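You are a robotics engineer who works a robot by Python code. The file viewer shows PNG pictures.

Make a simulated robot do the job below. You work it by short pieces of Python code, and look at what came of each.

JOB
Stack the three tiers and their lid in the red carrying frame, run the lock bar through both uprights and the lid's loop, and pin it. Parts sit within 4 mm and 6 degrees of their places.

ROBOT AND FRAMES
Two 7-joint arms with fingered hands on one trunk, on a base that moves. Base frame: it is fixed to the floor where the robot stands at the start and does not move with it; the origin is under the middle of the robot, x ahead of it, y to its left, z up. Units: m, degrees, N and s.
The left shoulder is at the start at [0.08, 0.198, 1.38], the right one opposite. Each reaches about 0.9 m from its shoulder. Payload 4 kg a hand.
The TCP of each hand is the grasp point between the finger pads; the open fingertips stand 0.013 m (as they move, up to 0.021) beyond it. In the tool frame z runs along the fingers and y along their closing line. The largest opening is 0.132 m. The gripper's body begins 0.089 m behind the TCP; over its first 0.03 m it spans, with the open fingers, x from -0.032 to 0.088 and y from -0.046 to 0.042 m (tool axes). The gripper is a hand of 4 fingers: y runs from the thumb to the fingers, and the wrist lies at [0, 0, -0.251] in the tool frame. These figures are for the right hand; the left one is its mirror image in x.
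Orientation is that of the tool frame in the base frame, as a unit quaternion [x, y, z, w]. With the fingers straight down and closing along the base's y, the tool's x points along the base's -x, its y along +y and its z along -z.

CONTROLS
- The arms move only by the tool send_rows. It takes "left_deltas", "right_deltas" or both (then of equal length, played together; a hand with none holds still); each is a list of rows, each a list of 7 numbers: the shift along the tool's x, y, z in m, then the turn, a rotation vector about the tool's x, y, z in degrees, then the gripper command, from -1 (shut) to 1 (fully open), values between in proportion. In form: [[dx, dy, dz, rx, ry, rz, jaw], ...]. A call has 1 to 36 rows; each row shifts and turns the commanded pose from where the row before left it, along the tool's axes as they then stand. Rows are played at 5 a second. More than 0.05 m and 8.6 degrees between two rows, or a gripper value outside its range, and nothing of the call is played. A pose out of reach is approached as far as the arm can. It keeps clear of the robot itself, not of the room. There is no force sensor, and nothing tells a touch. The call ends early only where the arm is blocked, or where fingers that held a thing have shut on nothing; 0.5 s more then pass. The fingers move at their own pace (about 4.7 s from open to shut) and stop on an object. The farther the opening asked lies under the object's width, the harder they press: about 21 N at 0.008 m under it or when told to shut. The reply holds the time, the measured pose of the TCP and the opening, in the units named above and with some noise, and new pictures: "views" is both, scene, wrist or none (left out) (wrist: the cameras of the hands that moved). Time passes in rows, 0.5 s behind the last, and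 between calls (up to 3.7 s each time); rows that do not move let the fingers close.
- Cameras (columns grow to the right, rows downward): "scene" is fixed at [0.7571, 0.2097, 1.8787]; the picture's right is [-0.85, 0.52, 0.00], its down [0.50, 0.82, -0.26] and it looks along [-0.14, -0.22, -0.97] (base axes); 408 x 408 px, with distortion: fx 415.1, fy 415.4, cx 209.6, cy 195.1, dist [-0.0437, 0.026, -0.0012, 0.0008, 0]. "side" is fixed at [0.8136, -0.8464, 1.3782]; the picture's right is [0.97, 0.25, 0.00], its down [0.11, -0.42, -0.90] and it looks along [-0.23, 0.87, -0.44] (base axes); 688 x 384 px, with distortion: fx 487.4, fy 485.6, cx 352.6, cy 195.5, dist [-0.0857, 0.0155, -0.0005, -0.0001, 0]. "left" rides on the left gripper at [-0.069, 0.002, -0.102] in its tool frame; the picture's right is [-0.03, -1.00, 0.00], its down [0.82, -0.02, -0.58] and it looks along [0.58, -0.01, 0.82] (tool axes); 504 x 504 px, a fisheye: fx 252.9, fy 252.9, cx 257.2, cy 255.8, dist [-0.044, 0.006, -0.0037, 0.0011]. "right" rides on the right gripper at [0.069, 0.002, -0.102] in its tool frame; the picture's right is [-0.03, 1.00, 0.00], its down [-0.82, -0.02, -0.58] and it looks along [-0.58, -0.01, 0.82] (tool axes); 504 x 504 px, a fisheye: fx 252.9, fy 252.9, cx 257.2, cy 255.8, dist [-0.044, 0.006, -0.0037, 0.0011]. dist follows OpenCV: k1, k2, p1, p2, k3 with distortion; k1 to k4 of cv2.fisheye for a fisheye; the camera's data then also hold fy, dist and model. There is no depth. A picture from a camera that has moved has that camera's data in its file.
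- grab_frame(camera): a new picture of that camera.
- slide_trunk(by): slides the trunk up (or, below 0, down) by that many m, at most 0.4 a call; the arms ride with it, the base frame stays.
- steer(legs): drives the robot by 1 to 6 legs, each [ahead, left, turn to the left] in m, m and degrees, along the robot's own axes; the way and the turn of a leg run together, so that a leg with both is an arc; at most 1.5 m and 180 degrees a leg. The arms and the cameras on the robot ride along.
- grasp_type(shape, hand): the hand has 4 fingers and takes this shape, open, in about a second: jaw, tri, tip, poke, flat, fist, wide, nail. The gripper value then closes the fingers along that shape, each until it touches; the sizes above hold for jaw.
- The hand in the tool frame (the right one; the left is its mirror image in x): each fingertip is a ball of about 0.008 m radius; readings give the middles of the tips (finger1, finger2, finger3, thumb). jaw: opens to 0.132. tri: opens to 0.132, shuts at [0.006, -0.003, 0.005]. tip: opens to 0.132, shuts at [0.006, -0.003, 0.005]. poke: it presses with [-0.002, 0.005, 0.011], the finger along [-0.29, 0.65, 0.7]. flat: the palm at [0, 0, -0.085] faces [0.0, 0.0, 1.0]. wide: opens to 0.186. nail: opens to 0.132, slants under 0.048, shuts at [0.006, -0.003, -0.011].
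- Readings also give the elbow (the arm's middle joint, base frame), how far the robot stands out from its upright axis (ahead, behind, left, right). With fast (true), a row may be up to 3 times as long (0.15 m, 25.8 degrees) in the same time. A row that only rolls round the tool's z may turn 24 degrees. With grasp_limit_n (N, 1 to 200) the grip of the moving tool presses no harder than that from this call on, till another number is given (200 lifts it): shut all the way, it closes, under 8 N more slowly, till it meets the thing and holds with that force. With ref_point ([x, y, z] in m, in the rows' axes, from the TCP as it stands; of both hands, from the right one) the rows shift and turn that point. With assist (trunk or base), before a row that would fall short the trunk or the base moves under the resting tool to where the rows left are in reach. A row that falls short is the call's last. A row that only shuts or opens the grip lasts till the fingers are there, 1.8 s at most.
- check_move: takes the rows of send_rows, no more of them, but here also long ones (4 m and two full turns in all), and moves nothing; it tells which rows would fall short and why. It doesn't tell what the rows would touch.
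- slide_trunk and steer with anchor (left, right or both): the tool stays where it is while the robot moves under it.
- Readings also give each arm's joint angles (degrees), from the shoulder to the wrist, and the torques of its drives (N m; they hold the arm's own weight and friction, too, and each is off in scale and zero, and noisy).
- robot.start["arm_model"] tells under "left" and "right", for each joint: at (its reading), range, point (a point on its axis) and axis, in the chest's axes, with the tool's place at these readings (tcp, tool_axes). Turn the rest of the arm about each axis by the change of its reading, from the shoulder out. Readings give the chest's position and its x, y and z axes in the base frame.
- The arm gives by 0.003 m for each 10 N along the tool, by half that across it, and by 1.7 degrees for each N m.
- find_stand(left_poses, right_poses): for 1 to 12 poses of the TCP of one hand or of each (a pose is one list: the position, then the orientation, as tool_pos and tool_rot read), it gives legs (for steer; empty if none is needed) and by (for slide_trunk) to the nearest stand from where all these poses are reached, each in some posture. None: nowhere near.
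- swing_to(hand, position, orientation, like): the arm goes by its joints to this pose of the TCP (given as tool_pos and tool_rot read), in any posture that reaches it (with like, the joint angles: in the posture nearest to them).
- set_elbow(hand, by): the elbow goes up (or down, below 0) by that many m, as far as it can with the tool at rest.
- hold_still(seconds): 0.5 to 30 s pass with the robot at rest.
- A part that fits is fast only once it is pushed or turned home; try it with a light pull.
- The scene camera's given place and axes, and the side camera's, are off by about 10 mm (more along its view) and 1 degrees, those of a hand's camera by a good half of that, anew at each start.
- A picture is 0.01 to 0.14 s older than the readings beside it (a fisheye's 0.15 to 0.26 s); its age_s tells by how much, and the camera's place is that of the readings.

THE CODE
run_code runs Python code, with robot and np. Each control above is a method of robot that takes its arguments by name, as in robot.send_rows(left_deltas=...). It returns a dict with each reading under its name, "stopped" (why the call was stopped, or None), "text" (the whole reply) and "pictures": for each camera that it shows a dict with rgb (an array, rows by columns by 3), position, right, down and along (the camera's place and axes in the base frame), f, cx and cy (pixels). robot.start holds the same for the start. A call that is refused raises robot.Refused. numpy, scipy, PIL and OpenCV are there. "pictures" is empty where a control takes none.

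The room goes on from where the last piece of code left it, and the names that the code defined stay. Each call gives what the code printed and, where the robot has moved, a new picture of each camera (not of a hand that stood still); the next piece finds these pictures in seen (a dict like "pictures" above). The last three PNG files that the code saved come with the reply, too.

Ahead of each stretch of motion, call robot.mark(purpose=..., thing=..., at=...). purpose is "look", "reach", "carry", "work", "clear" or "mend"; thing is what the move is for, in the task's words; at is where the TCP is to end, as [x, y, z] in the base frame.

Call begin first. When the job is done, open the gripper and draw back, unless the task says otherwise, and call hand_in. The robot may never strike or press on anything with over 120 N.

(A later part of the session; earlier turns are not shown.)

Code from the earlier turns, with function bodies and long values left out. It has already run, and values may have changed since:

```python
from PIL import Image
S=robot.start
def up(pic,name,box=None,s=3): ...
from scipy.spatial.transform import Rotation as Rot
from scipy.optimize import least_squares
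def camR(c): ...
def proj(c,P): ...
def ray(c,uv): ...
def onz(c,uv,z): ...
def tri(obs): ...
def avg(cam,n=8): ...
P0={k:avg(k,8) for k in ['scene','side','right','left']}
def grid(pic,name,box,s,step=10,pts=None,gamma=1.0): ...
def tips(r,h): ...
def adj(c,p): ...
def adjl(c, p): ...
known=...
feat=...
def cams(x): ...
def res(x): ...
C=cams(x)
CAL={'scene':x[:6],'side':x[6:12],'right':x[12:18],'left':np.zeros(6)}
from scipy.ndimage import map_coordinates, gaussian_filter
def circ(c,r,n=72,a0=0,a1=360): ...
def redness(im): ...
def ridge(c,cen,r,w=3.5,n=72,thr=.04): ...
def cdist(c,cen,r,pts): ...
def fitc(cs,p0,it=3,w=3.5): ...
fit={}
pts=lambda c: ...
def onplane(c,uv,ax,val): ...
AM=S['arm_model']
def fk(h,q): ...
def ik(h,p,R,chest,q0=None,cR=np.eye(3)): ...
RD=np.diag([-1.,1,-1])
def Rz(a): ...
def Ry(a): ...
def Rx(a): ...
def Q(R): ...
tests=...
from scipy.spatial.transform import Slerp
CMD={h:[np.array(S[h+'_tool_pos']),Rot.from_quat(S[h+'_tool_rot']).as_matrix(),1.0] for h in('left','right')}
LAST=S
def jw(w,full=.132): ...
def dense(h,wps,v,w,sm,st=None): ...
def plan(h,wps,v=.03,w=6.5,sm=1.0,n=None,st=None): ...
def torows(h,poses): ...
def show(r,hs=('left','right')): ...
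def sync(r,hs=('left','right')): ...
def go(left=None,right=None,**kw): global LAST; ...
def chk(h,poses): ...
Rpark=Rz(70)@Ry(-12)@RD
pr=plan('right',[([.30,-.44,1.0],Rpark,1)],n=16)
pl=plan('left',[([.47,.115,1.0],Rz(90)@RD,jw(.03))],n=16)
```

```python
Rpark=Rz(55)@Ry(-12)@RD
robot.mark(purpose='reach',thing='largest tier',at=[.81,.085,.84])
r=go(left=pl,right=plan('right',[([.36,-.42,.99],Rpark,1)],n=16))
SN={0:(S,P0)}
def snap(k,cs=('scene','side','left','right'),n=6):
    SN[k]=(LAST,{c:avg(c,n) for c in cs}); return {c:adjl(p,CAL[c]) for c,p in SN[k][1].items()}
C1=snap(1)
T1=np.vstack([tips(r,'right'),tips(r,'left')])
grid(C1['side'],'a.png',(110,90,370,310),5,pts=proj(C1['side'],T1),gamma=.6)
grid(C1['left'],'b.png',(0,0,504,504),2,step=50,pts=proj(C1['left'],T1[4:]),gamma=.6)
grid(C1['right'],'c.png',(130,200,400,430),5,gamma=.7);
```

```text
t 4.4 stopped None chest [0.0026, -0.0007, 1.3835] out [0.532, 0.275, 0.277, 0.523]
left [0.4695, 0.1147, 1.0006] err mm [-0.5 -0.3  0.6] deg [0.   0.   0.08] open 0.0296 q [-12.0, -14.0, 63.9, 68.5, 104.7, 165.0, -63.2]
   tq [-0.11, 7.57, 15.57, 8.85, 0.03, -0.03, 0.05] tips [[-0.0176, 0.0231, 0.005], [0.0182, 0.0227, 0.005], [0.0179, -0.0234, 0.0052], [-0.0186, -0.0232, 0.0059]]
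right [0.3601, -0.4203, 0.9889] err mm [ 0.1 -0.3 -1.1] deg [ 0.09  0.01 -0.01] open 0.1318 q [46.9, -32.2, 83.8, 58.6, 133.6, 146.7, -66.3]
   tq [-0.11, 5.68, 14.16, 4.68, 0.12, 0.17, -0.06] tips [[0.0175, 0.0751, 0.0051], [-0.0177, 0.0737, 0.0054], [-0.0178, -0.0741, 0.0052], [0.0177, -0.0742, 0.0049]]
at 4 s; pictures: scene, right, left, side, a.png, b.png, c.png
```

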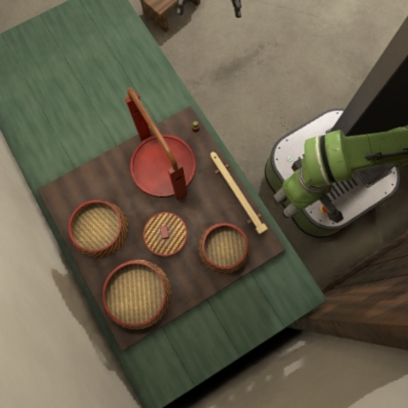

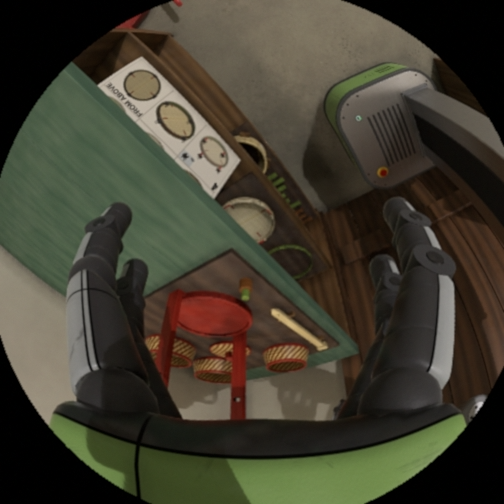

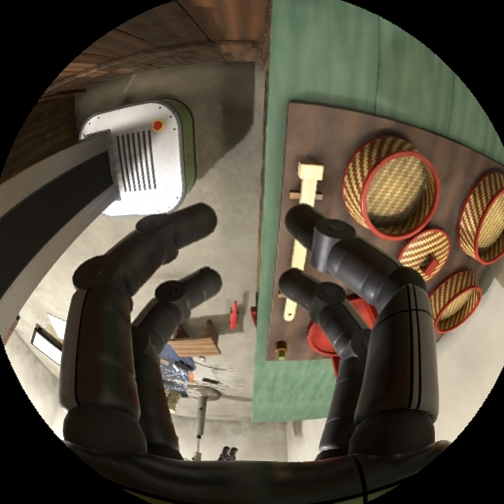

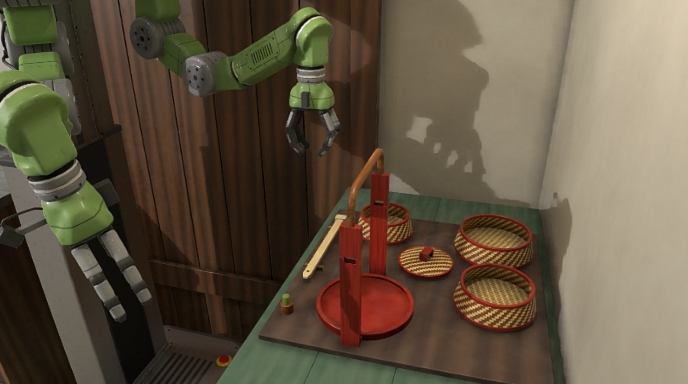

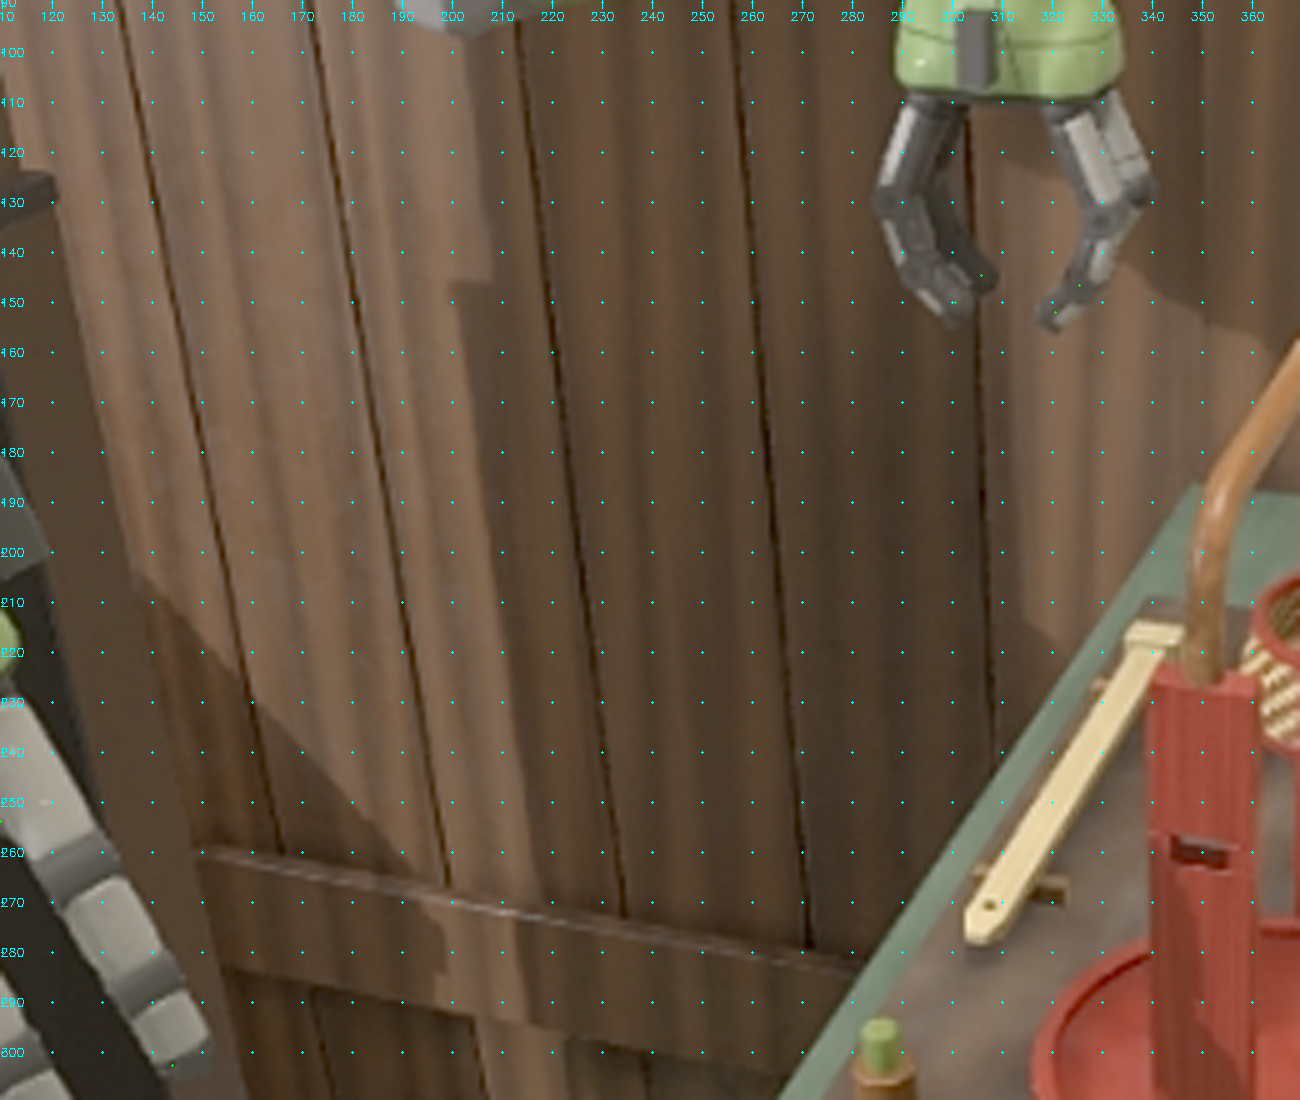

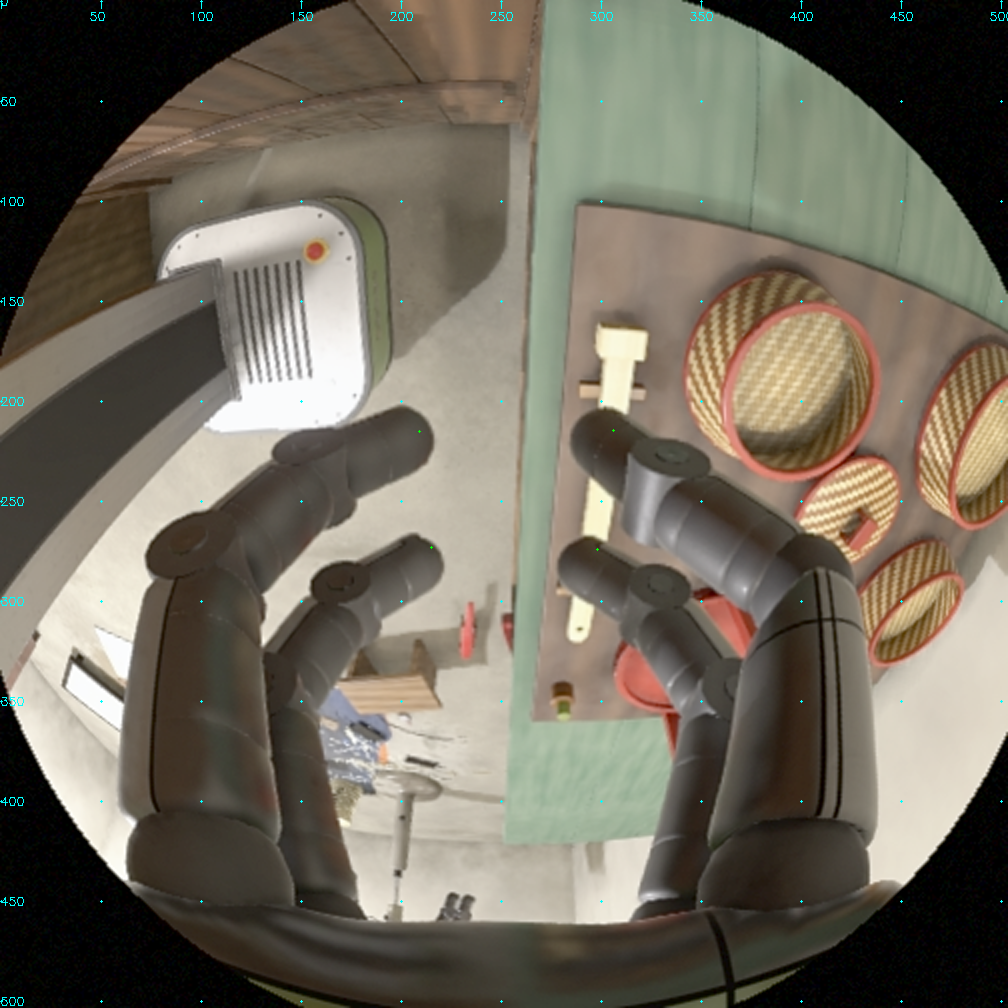

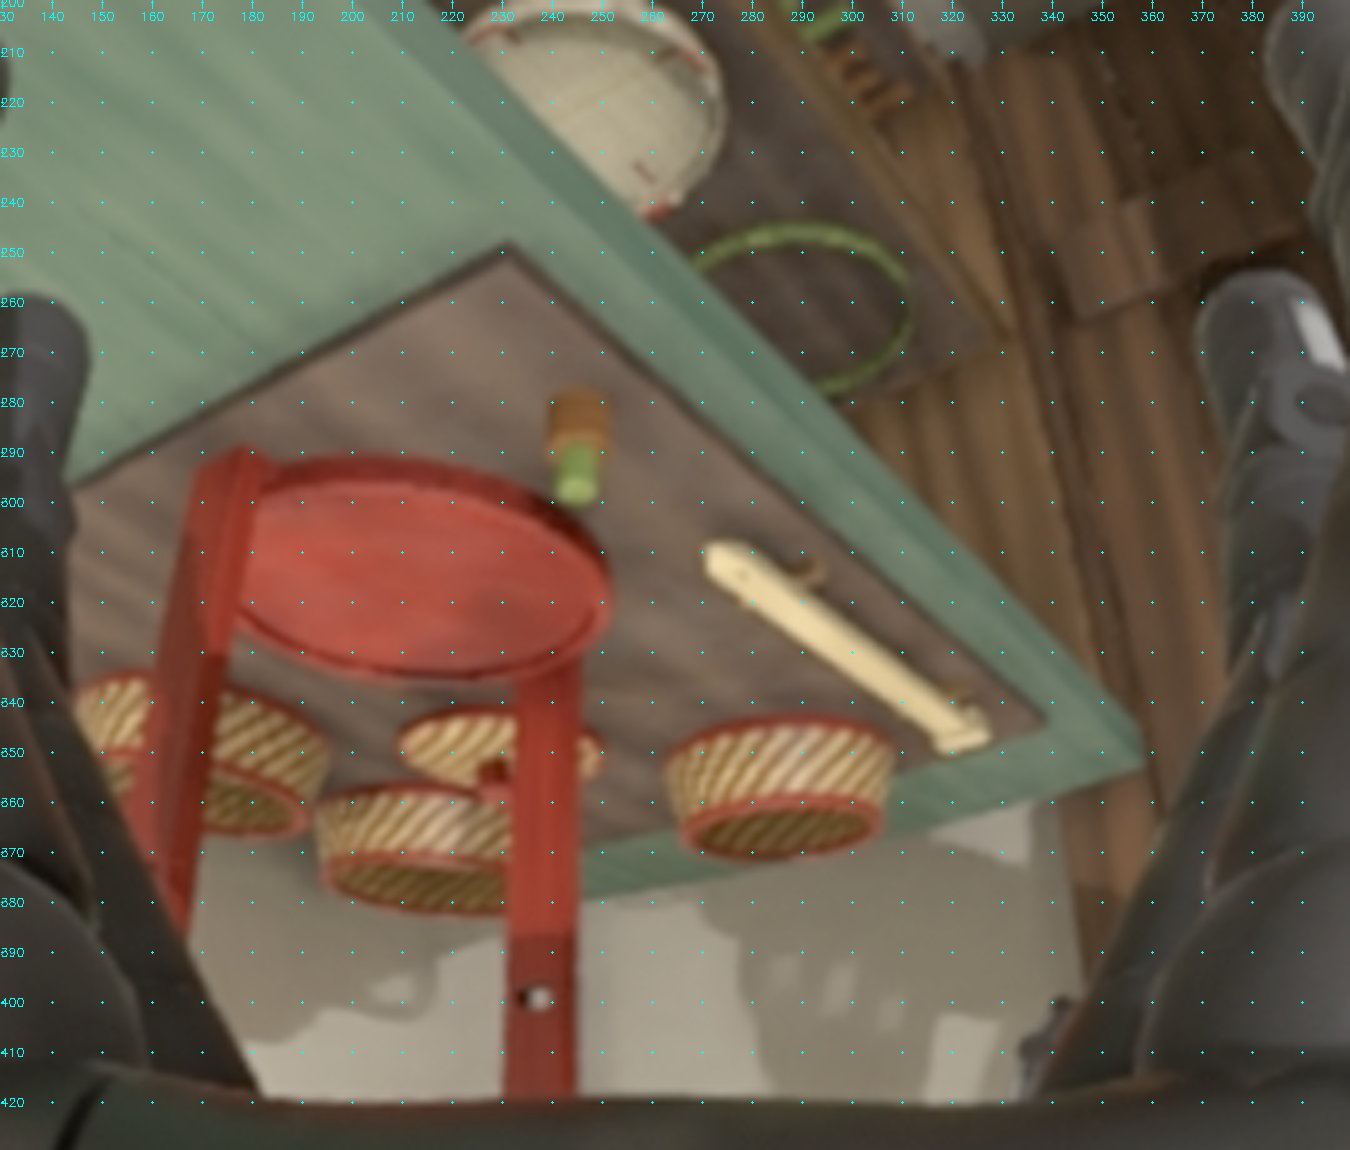

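```python
robot.mark(purpose='reach',thing='largest tier',at=[.81,.085,.84])
r=robot.steer(legs=[[.2,-.03,0]]); LAST=r; print(r['text']); sync(r)
C2=snap(2)
T2=np.vstack([tips(r,'right'),tips(r,'left')])
grid(C2['left'],'a.png',(40,90,440,380),3,step=20,gamma=.7,pts=pts(C2['left']))
grid(C2['right'],'b.png',(140,200,420,430),5,gamma=.7,pts=pts(C2['right']));
grid(C2['side'],'c.png',(170,110,440,384),4,pts=proj(C2['side'],T2),gamma=.6);
```

```text
time_s: 6.8
left_tool_pos: [0.6765, 0.0857, 1.0003]
left_tool_rot: [0.709, -0.706, -0.002, 0.001]
left_opening: 0.0296
left_shape: jaw
left_fingertips: [[-0.0176, 0.0231, 0.005], [0.0182, 0.0227, 0.005], [0.0179, -0.0234, 0.0052], [-0.0186, -0.0232, 0.0059]]
left_joint angles: [-11.9, -13.9, 63.9, 68.4, 104.7, 165.0, -63.2]
left_joint torques: [-0.9, 7.69, 15.71, 8.66, -0.13, 0.1, -0.02]
left_elbow: [0.3967, 0.1426, 1.1376]
right_tool_pos: [0.5671, -0.451, 0.9899]
right_tool_rot: [-0.459, 0.882, 0.05, 0.092]
right_opening: 0.1318
right_shape: jaw
right_fingertips: [[0.0175, 0.0751, 0.0051], [-0.0177, 0.0737, 0.0054], [-0.0178, -0.0741, 0.0052], [0.0177, -0.0742, 0.0049]]
right_joint angles: [46.9, -32.3, 83.9, 58.5, 133.5, 146.8, -66.4]
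right_joint torques: [0.23, 5.67, 14.29, 4.66, 0.15, 0.2, -0.12]
right_elbow: [0.3313, -0.2768, 1.1675]
trunk travel left (down, up): [-0.793, 0.047]
robot x, y, heading: [0.2049, -0.0297, 0.1]
stands out: [0.535, 0.275, 0.277, 0.523]
chest position: [0.2097, -0.0322, 1.3839]
chest axes: [[1.0, 0.0013, -0.0032], [-0.0013, 1.0, 0.0009], [0.0032, -0.0009, 1.0]]
at 7 s; pictures: scene, right, left, side, a.png, b.png, c.png
```

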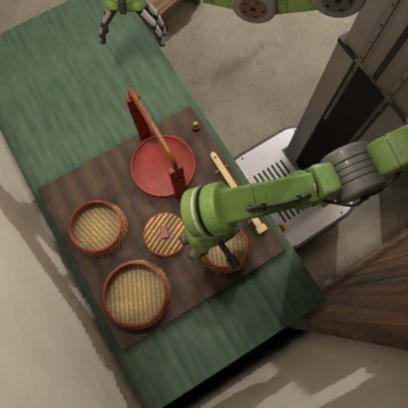

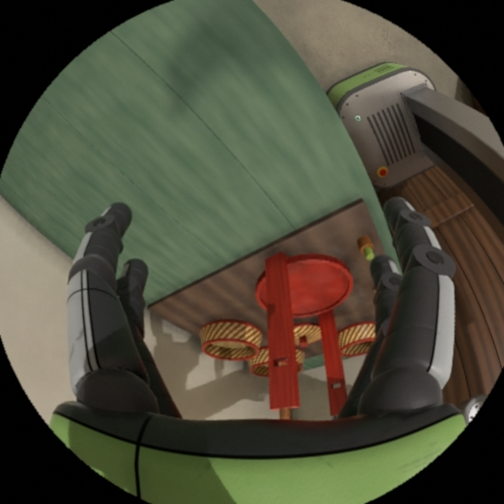

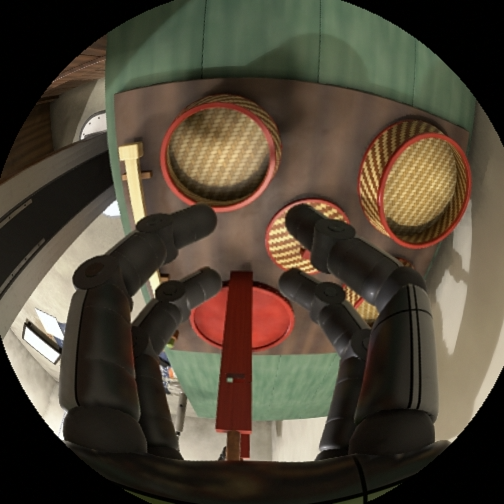

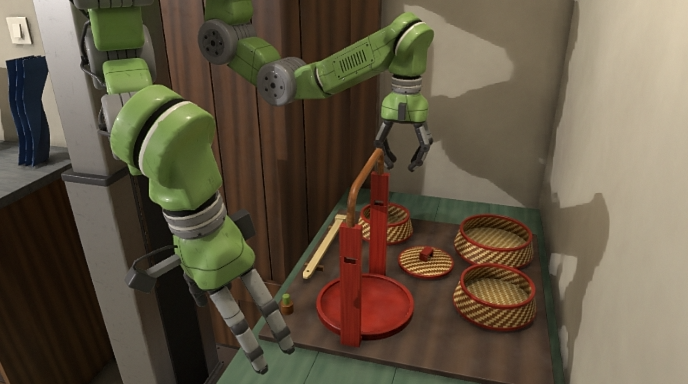

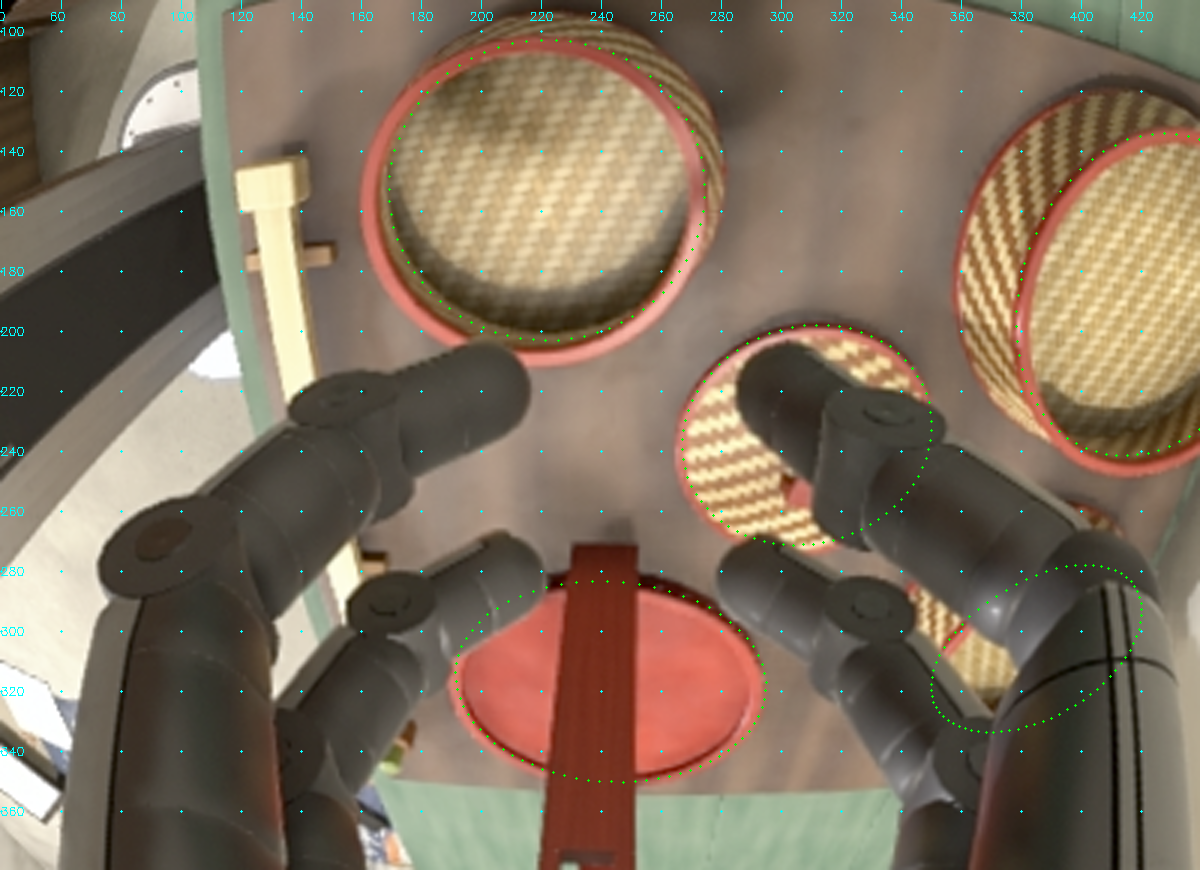

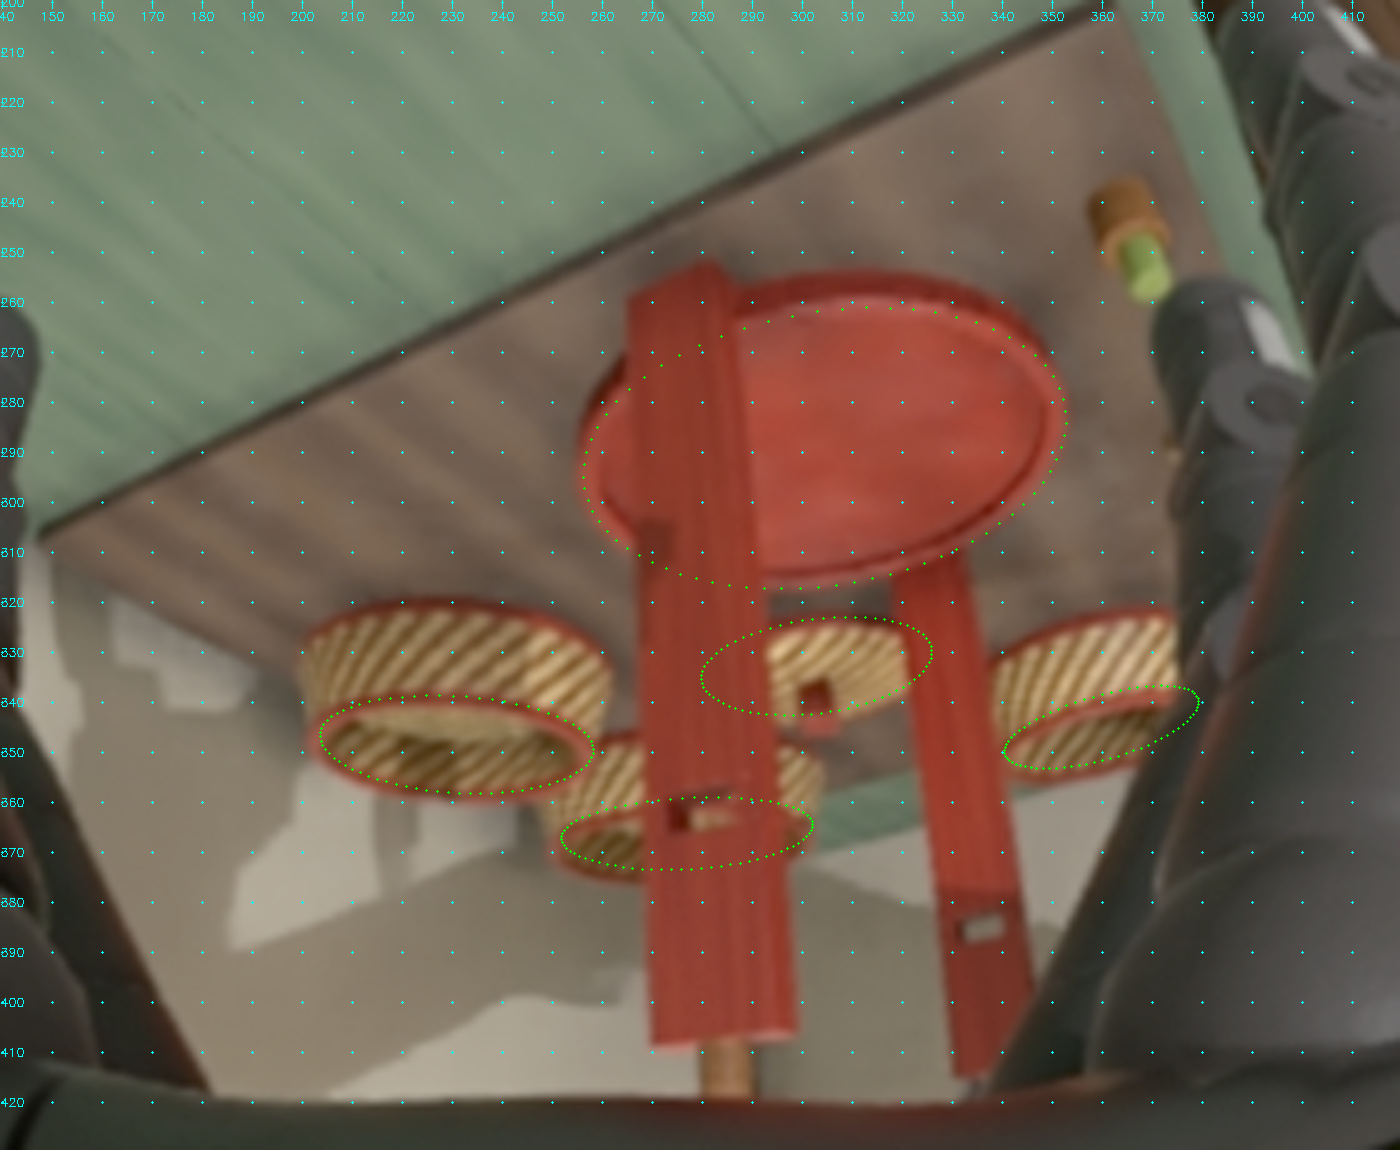

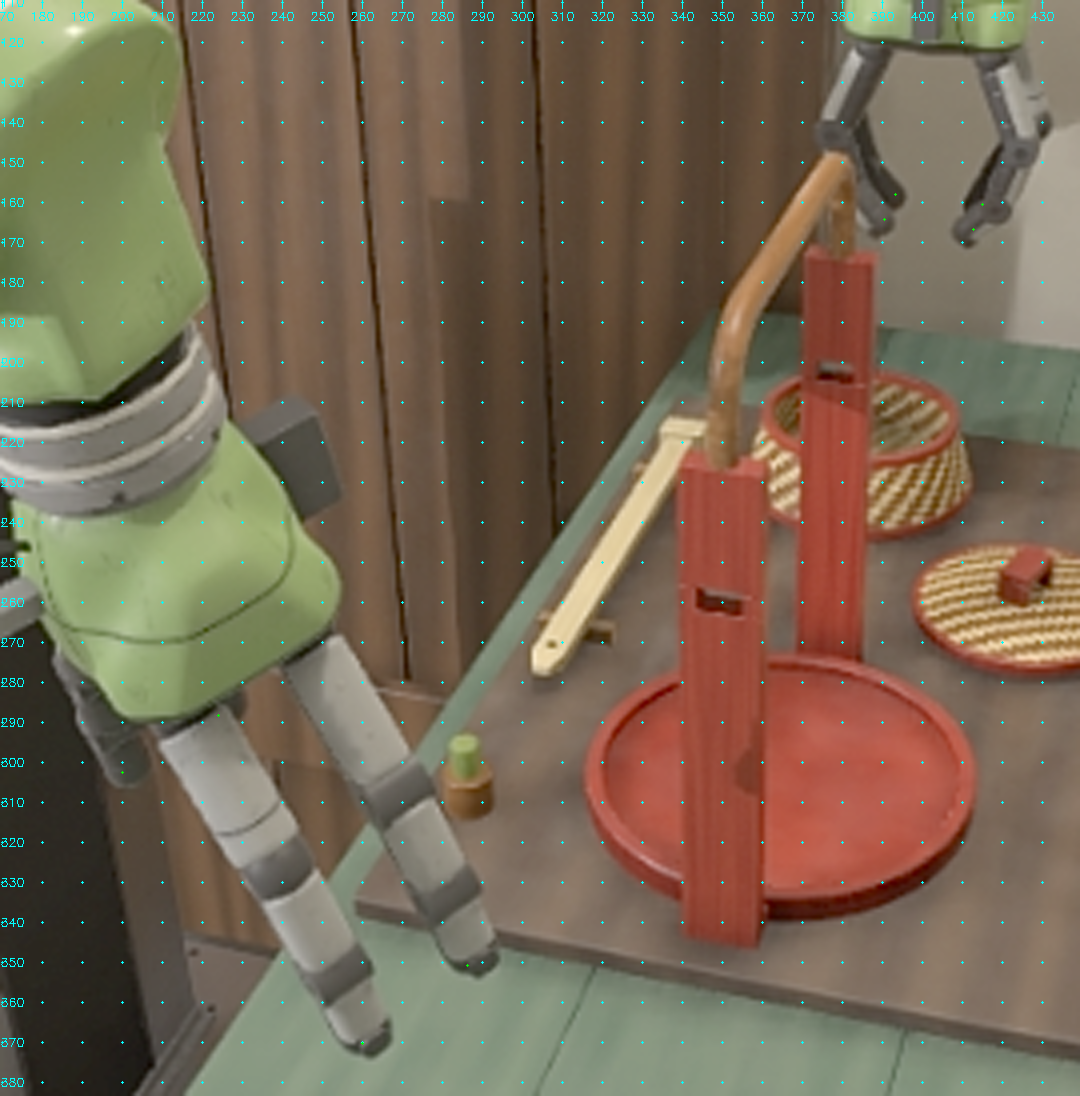

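```python
def multi(name,items,gamma=.7,cols=None):
    ims=[grid(it[0],'/tmp/_t.jpg',it[1],it[2],step=it[4] if len(it)>4 else 10,pts=it[3] if len(it)>3 else None,gamma=gamma) for it in items]
    cols=cols or len(ims); rows=[]
    for a in range(0,len(ims),cols):
        H=max(i.shape[0] for i in ims[a:a+cols]); rows.append(np.hstack([np.pad(i,((0,H-i.shape[0]+4),(0,4),(0,0))) for i in ims[a:a+cols]]))
    W=max(i.shape[1] for i in rows)
    Image.fromarray(np.vstack([np.pad(i,((0,0),(0,W-i.shape[1]),(0,0))) for i in rows])).save(name)
multi('a.png',[(C2['left'],(205,355,270,465),9),(C2['right'],(260,345,355,425),9)])
multi('b.png',[(C1['left'],(260,285,320,370),8),(C1['left'],(280,90,335,205),8),(C1['left'],(390,220,460,290),8)])
multi('c.png',[(C2['left'],(105,80,165,190),7),(C2['left'],(440,110,490,160),7),(C2['scene'],(90,0,180,60),7)])
print(proj(C2['scene'],T2),proj(C2['side'],T2),proj(C1['side'],T1))
```

```text
[[162.6473  32.0402]
 [160.6108  42.032 ]
 [101.3855  39.5186]
 [103.7779  29.4797]
 [222.255  239.8164]
 [213.0989 225.9572]
 [194.9604 237.4104]
 [204.1224 251.8412]] [[200.125  302.5368]
 [224.0619 288.4148]
 [286.4874 350.7944]
 [260.1052 370.3024]
 [393.4088 158.1352]
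 [390.59   164.4112]
 [412.829  166.7824]
 [415.1074 160.5754]] [[ 86.6486 265.4078]
 [109.6332 253.7116]
 [143.9912 302.5961]
 [117.924  318.1055]
 [305.8709 144.633 ]
 [300.6494 150.0771]
 [320.5702 152.0507]
 [325.4603 146.6946]]
at 7 s; pictures: a.png, b.png, c.png
```

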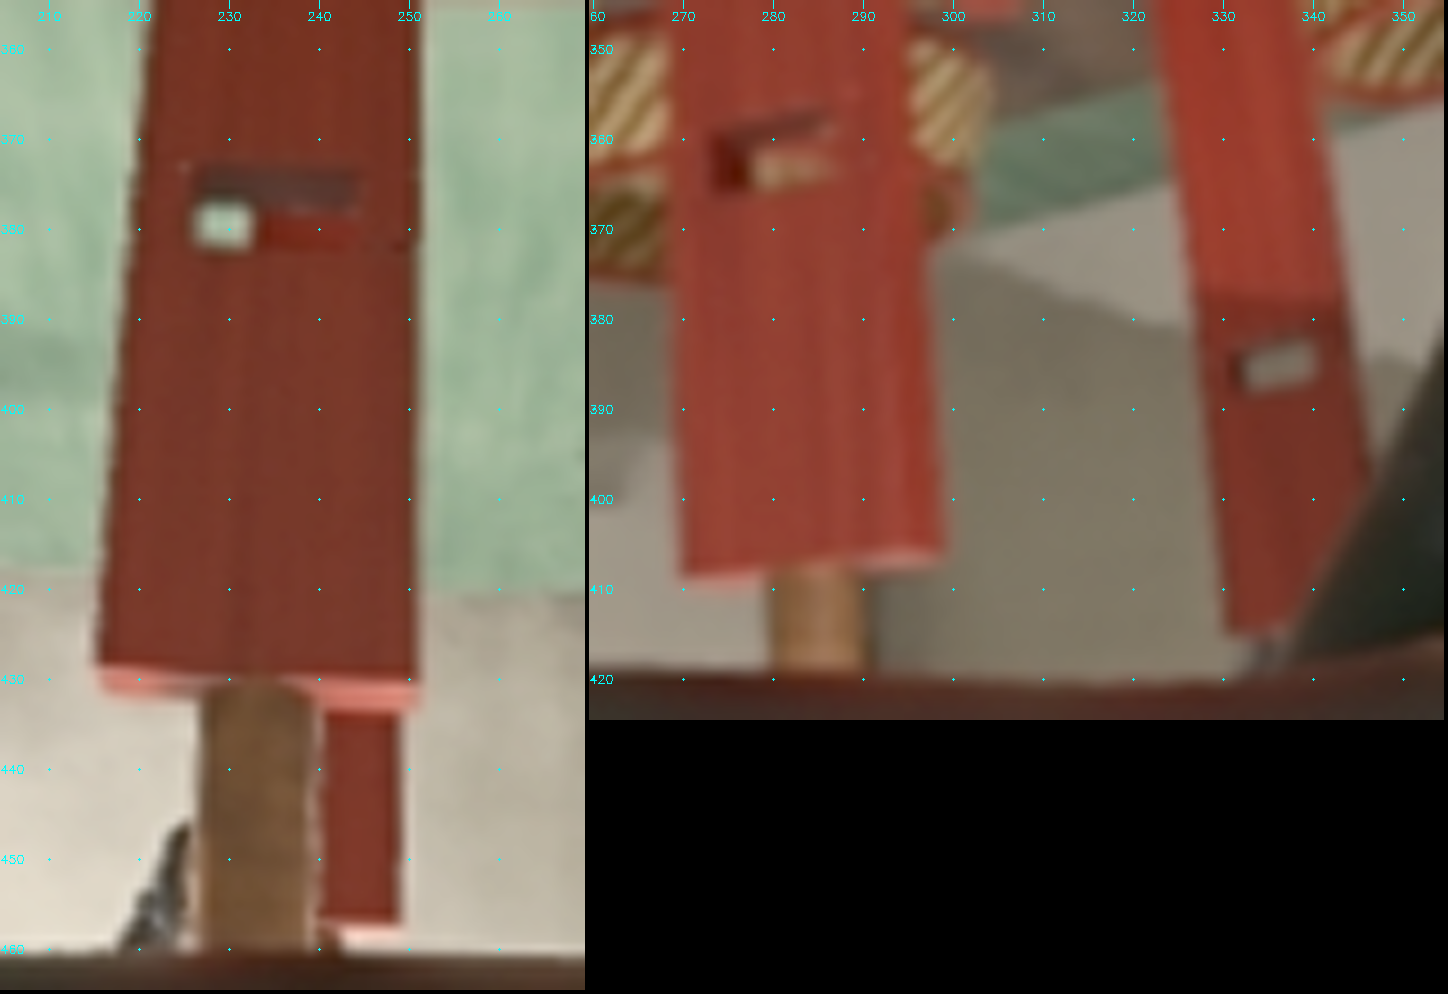

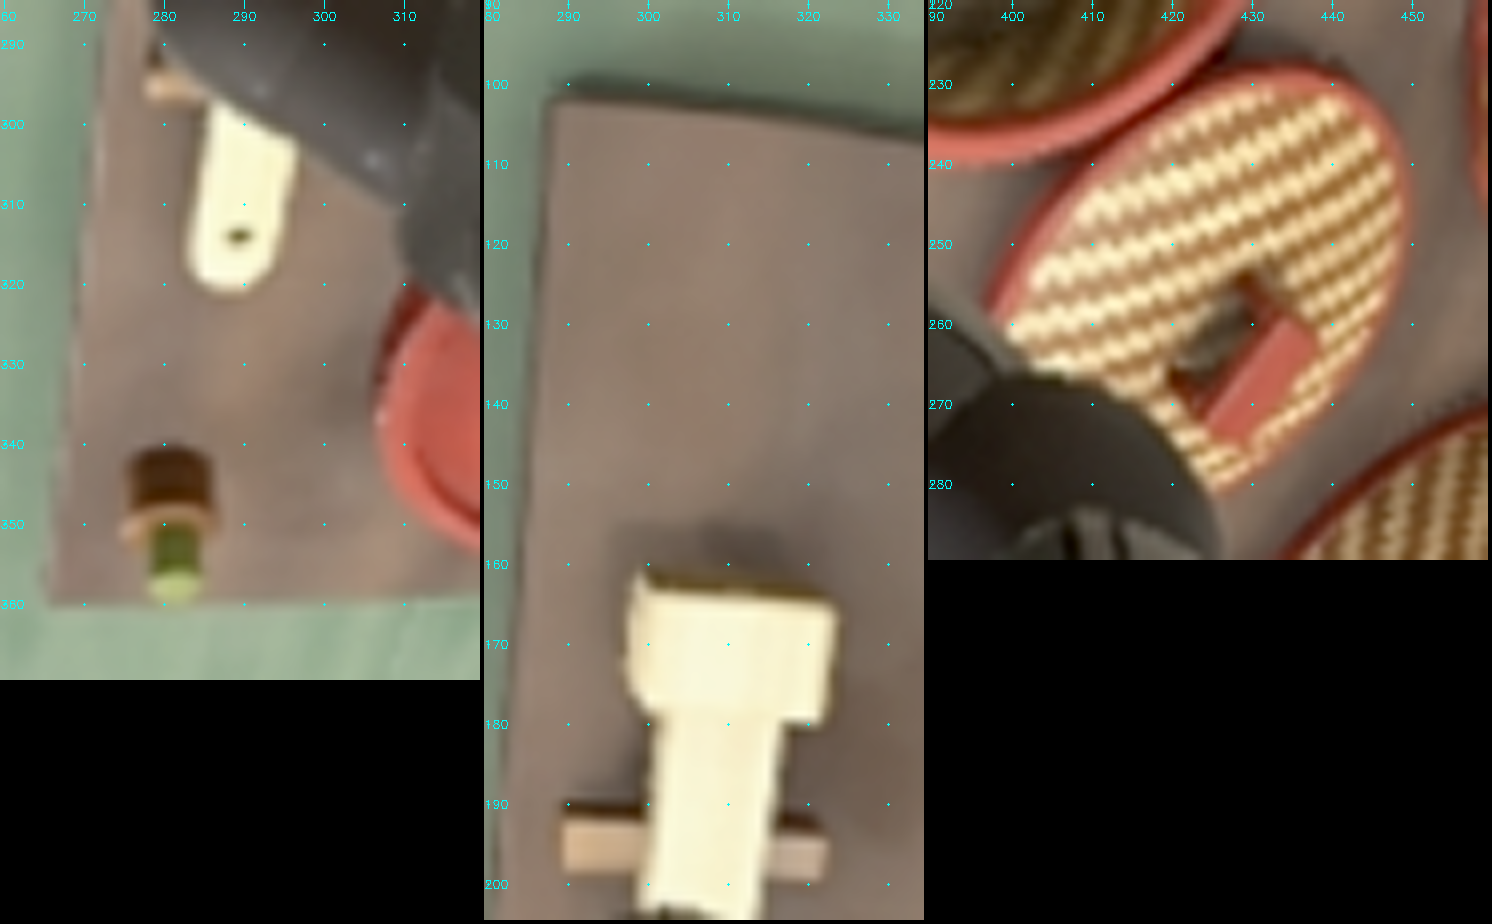

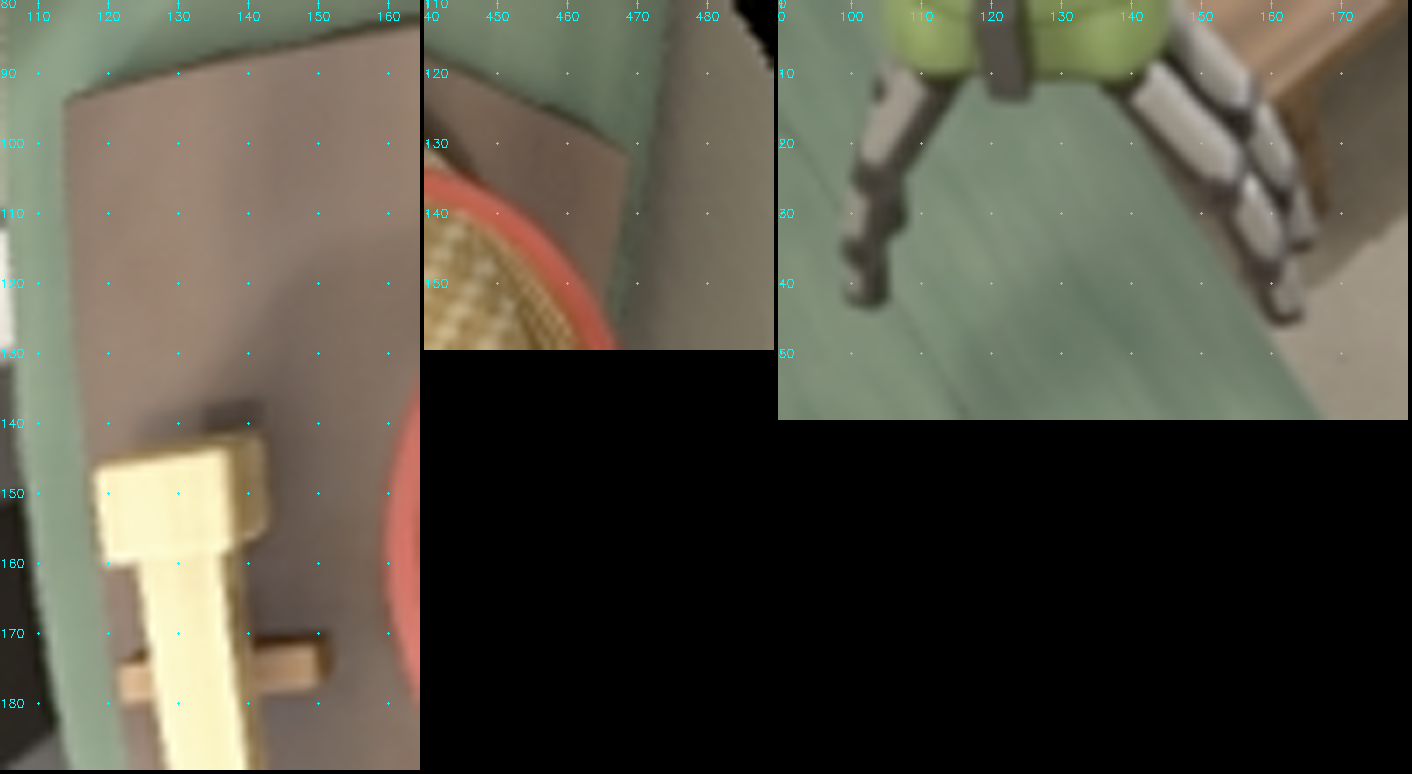

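```python
def redness(im):
    im=im.astype(float); return (im[...,0]-2*im[...,1]+im[...,2])
def ridge(c,P,w=5,thr=25):
    Rm=redness(c['rgb']); uv=proj(c,P); t=np.roll(uv,-1,0)-np.roll(uv,1,0); t/=np.linalg.norm(t,axis=1)[:,None]
    nr=np.stack([t[:,1],-t[:,0]],1); s=np.linspace(-w,w,41); out=[]
    for i,(p,q) in enumerate(zip(uv,nr)):
        L=p+s[:,None]*q; v=map_coordinates(Rm,[L[:,1],L[:,0]],order=1); m=v.max()
        if m>thr and v[0]<.35*m and v[-1]<.35*m:
            v=np.clip(v-.35*m,0,.3*m); on=np.nonzero(v)[0]
            if on[-1]-on[0]+1==len(on): out.append((i,*(p+q*(v@s)/v.sum()),*q))
    return np.array(out).reshape(-1,5)
def redge(c,P,cen,w=4,thr=25,sel=None):
    Rm=redness(c['rgb']); uv=proj(c,P); t=np.roll(uv,-1,0)-np.roll(uv,1,0); t/=np.linalg.norm(t,axis=1)[:,None]
    nr=np.stack([t[:,1],-t[:,0]],1); nr*=np.sign(((uv-proj(c,cen))*nr).sum(1))[:,None]; s=np.linspace(-w,w,41); out=[]
    for i,(p,q) in enumerate(zip(uv,nr)):
        if sel is not None and not sel[i]: continue
        L=p+s[:,None]*q; v=map_coordinates(Rm,[L[:,1],L[:,0]],order=1); a,b=np.median(v[:14]),v[-4:].mean()
        if a>thr and -5<b<.4*a:
            h=(a+b)/2; k=np.nonzero(v>h)[0][-1]
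            if k<38: out.append((i,*(p+q*(s[k]+(v[k]-h)/(v[k]-v[k+1])*(s[1]-s[0]))),*q))
    return np.array(out).reshape(-1,5)
def eres(c,P,o): return ((proj(c,P[o[:,0].astype(int)])-o[:,1:3])*o[:,3:5]).sum(1) if len(o) else np.zeros(0)
M={'zb':[.8123],'fr':[.6595,-.172,0],'fd':[.104,.011,.016,1.037,.982,.009,.005],'tr':[.828,.087],
 'pin':[.5273,-.2207,.8494],'hole':[.5306,-.1156,.8325],'bNR':[.5018,-.2885],'bNL':[.5085,.186],'bFL':[.9823,.18],'bFR':[.976,-.294],'loop':[.747,-.0095,.847],'head':[.5335,.1113,.835],
 'big':list(fit['big']),'mid':list(fit['mid']),'small':[.638,.102,.86,.055],'lid':list(fit['lid'])}
for k in CAL: M['c_'+k]=list(CAL[k])
VIEWS=[(0,'scene'),(0,'side'),(0,'right'),(1,'right'),(2,'right'),(1,'left'),(2,'left')]
for s_,c_ in VIEWS:
    if c_ in('left','right'): M[f'n_{s_}{c_}']=[0]*6
M={k:np.array(v,float) for k,v in M.items()}
def FP(m,sx,side,face,lev):
    ho,th,hw,zt,zs,sw,sh=m['fd']; b=side*(ho-(th if face=='i' else 0))
    a,z={'b':(hw,m['zb'][0]),'t':(hw,zt),'s+':(sw,zs+sh),'s-':(sw,zs-sh),'s':(sw,zs)}[lev]
    return np.r_[m['fr'][:2],0]+Rz(np.degrees(m['fr'][2]))@np.array([sx*a,b,z])
def PT(m,k):
    if isinstance(k,tuple): return FP(m,*k)
    if isinstance(k,np.ndarray): return k
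    return m[k] if len(m[k])==3 else np.r_[m[k],m['zb']]
OB={v:[] for v in VIEWS}
for n in ['pin','hole','bNR','bNL','bFL','loop','head']:
    for k,uv in feat[n].items(): OB[(0,k)].append((n,uv))
for k,P,uv in known: OB[(0,k)].append((P,uv))
OB[(0,'scene')]+=[('bFR',(37.5,189.5)),((1,1,'o','t'),(169.8,173.2)),((-1,1,'o','t'),(182.3,166.7)),((1,1,'o','b'),(177,200)),((-1,1,'o','b'),(187.3,194)),((1,-1,'o','t'),(124.2,98.5)),((1,-1,'i','t'),(126.2,102.3)),(T2[1],(161.5,42.8)),(T2[2],(102,40.3)),(T2[0],(163.5,32.5))]
OB[(0,'side')]+=[((-1,-1,'o','b'),(340,343.5)),((1,-1,'o','b'),(359,346.7)),((-1,-1,'o','t'),(338.5,226.3)),((1,-1,'o','t'),(360.5,229)),((-1,-1,'o','s+'),(343.5,256.5)),((1,-1,'o','s+'),(355.3,257.8)),((-1,-1,'o','s-'),(343.5,261.8)),((1,-1,'o','s-'),(355,263.3)),((-1,1,'i','t'),(370.3,174)),((1,1,'i','t'),(388.3,175.6)),((0,1,'i','s'),(378.2,202.7)),
 (T2[0],(201,300.5)),(T2[2],(287.5,347)),(T2[3],(260.7,366.7)),(T2[4],(393,158.6)),(T2[5],(389.5,165.2)),(T2[6],(411.5,167.5)),(T1[5],(301,151.5)),(T1[6],(320.3,152.7)),(T1[4],(305.8,145))]
OB[(0,'right')]+=[((-1,-1,'o','b'),(247.7,322.7)),((-1,1,'i','b'),(357,317.5)),((-1,1,'o','b'),(362,317.5))]
OB[(1,'right')]+=[((-1,-1,'o','b'),(178.7,288.5)),((1,-1,'o','b'),(168.7,294)),('bNR',(231.3,251)),('bNL',(338.5,344)),('pin',(244.8,297.7)),('hole',(278,314.7)),('head',(322,347.7))]
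OB[(2,'right')]+=[((1,-1,'o','t'),(270,408.3)),((1,-1,'o','b'),(265,259.5)),((-1,-1,'o','b'),(281.5,251.5)),((-1,-1,'i','t'),(299.3,406.8)),((1,-1,'o','s-'),(272.8,360.3)),((1,-1,'o','s+'),(273,366.5)),((-1,-1,'o','s-'),(286.5,357)),((-1,-1,'o','s+'),(287,363.8)),((1,1,'i','t'),(330.3,415)),((1,1,'i','s+'),(331,388.3)),((-1,1,'i','s+'),(340.5,386.3)),((-1,1,'i','s-'),(340,381.3)),('bFR',(146.5,308.5)),('pin',(369.5,256))]
OB[(1,'left')]+=[('bNL',(288,102.2)),('bNR',(265.5,360)),('pin',(281.3,358)),('hole',(289.3,314)),('head',(311,171.7)),('loop',(431.2,267))]
OB[(2,'left')]+=[((-1,1,'o','b'),(230.3,271)),((1,1,'o','b'),(252,271.3)),((-1,1,'o','t'),(215.2,428.2)),((1,1,'o','t'),(251.2,430.3)),((-1,1,'o','s-'),(226.5,372.7)),((1,1,'o','s-'),(244.3,373.5)),((-1,1,'o','s+'),(225.8,382)),((1,1,'o','s+'),(244.3,382.7)),((1,-1,'i','t'),(249,457.2)),('bNL',(113.7,94)),('bFL',(468.7,131.7)),('head',(128,152.3))]
def VC(m,v):
    c=adjl(SN[v[0]][1][v[1]],m['c_'+v[1]]); k=f'n_{v[0]}{v[1]}'
    return adjl(c,m[k]) if k in m else c
def CP(m,k):
    if k=='trt': return circ(np.r_[m['fr'][:2],m['tr'][0]],m['tr'][1],48)
    if k=='trb': return circ(np.r_[m['fr'][:2],m['zb'][0]],m['tr'][1],48)
    return circ(m[k][:3],m[k][3],48)
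CV={v:['big','mid','small','lid','trt'] for v in VIEWS}
def detect(m):
    E={}
    for v in VIEWS:
        c=VC(m,v)
        for k in CV[v]:
            P=CP(m,k); cen=P.mean(0); d=np.linalg.norm(cen-c['position'])
            if k=='trt': E[v,k]=redge(c,P,cen,sel=((P-cen)[:,:2]*(P-c['position'])[:,:2]).sum(1)>0)
            else: E[v,k]=ridge(c,P,w=2.5+.005*c['f']/d)
    return E
def mres(m,E,det=False):
    r=[]
    for k,s in(('scene',1),('side',1),('left',.55),('right',.55)): r.append(m['c_'+k]/(np.r_[.007,.007,.012,[np.radians(.7)]*3]*s))
    for k in m:
        if k[:2]=='n_': r.append(m[k]/np.r_[[.0004]*3,[np.radians(.08)]*3])
    for v in VIEWS:
        c=VC(m,v)
        if OB[v]:
            e=proj(c,np.array([PT(m,k) for k,_ in OB[v]]))-np.array([u for _,u in OB[v]]); r.append((e/np.array([[.9 if isinstance(k,np.ndarray) else .5] for k,_ in OB[v]])).ravel())
            if det: print(v,'pts rms',e.std().round(2),[(k if not isinstance(k,np.ndarray) else 'tip',x.round(1).tolist()) for (k,_),x in zip(OB[v],e) if np.abs(x).max()>1.1])
        for k in CV[v]:
            if (v,k) in E:
                e=eres(c,CP(m,k),E[v,k]); r.append(e/.8)
                if det and len(e): print('     ',k,len(e),np.sqrt((e**2).mean()).round(2),end='')
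        if det: print()
    return np.concatenate(r)
def solve(m,fn,keys=None):
    keys=keys or list(m); ix=np.cumsum([0]+[len(m[k]) for k in keys])
    un=lambda x:{**m,**{k:x[a:b] for k,a,b in zip(keys,ix,ix[1:])}}
    s=least_squares(lambda x:fn(un(x)),np.concatenate([m[k] for k in keys]),loss='soft_l1',f_scale=1.5,x_scale=.001,max_nfev=25)
    sd=np.sqrt(np.diag(np.linalg.pinv(s.jac.T@s.jac)))
    return un(s.x),{k:sd[a:b] for k,a,b in zip(keys,ix,ix[1:])}
import time; t0=time.time()
M,sd=solve(M,lambda m:mres(m,{}),[k for k in M if k not in('big','mid','small','lid','tr')])
for it in range(3):
    E=detect(M); M,sd=solve(M,lambda m:mres(m,E),None if it else ['big','mid','small','lid','tr'])
mres(M,E,True)
for k in M: print(k,M[k],(sd[k]*1000).round(1))
print(time.time()-t0)
```

```text
(0, 'scene') pts rms 0.34 []
      big 48 0.15      mid 48 0.15      small 48 0.19      lid 38 0.19      trt 23 0.21
(0, 'side') pts rms 0.58 [('tip', [1.3, 0.1]), ('tip', [1.1, -1.1]), ('tip', [1.9, -1.0]), ('tip', [-0.1, 1.2]), ('tip', [-1.5, 0.2])]
      big 48 0.27      mid 47 0.32      small 33 0.39      lid 36 0.34      trt 19 0.14
(0, 'right') pts rms 0.34 []
      mid 48 0.23      small 15 0.38      lid 9 0.27      trt 22 0.28
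(1, 'right') pts rms 0.54 [('bNR', [-0.2, 1.3])]
      big 14 0.33      mid 19 0.29      small 25 0.52      lid 8 0.86      trt 15 0.26
(2, 'right') pts rms 0.41 []
      big 11 0.41      mid 45 0.23      small 24 0.22      lid 7 0.69      trt 18 0.17
(1, 'left') pts rms 0.33 []
      big 27 0.26      mid 48 0.23      small 45 0.44      lid 20 0.43      trt 6 0.88
(2, 'left') pts rms 0.3 []
      big 48 0.23      mid 3 0.28      small 46 0.31      lid 32 0.28      trt 21 0.25
zb [0.8119] [0.8]
fr [ 0.6607 -0.1739 -0.0132] [0.5 0.7 2. ]
fd [0.1028 0.0099 0.0157 1.0367 0.981  0.009  0.0048] [0.4 0.7 0.2 0.7 0.7 0.2 0.2]
tr [0.827  0.0881] [0.9 0.4]
pin [ 0.5276 -0.222   0.8471] [0.6 0.8 0.9]
hole [ 0.5311 -0.1156  0.8305] [0.7 0.8 0.9]
bNR [ 0.5013 -0.2899] [0.8 0.9]
bNL [0.5085 0.1867] [0.8 1.1]
bFL [0.9859 0.1809] [1.4 1.5]
bFR [ 0.9802 -0.2969] [1.7 1.5]
loop [ 0.7499 -0.0094  0.8466] [0.9 1.1 1.1]
head [0.5343 0.1112 0.8335] [0.7 1.  1. ]
big [0.8866 0.0831 0.8606 0.0734] [0.9 1.1 0.8 0.2]
mid [ 0.889  -0.1119  0.8607  0.0633] [0.8 0.9 0.8 0.2]
small [0.6414 0.1012 0.8613 0.0533] [0.6 0.9 0.8 0.1]
lid [ 0.7503 -0.0105  0.823   0.0559] [0.7 0.9 0.8 0.2]
c_scene [-0.0028  0.0003  0.0029 -0.0074 -0.0097 -0.0101] [2.8 2.9 1.8 2.8 2.6 1.5]
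c_side [-0.003   0.0012 -0.0162  0.0043 -0.0034  0.0017] [1.3 1.2 1.6 1.2 1.4 1.2]
c_right [ 0.0005  0.0025 -0.0003 -0.0026 -0.0037  0.0013] [0.9 0.8 0.9 1.5 1.8 1.6]
c_left [ 0.0034 -0.0029  0.0064 -0.0008 -0.0044 -0.0105] [0.8 1.1 0.8 1.9 1.6 1.7]
n_0right [-0.0002  0.0001 -0.0003  0.0005 -0.0003  0.0004] [0.4 0.4 0.4 1.1 1.1 1.2]
n_1right [-0.0001 -0.0001  0.0001 -0.0014  0.     -0.0001] [0.4 0.4 0.4 1.1 1.1 1.2]
n_2right [ 0.0003  0.      0.0002  0.0006  0.0001 -0.0003] [0.4 0.4 0.4 1.1 1.1 1.2]
n_1left [ 0.0005 -0.0001  0.0001 -0.0009 -0.0008 -0.0002] [0.5 0.4 0.4 1.3 1.3 1.1]
n_2left [-0.0005  0.0001 -0.0001  0.0008  0.0006 -0.0001] [0.5 0.4 0.4 1.3 1.2 1.1]
4.84227180480957
at 7 s; pictures: none, as the robot has not moved
```

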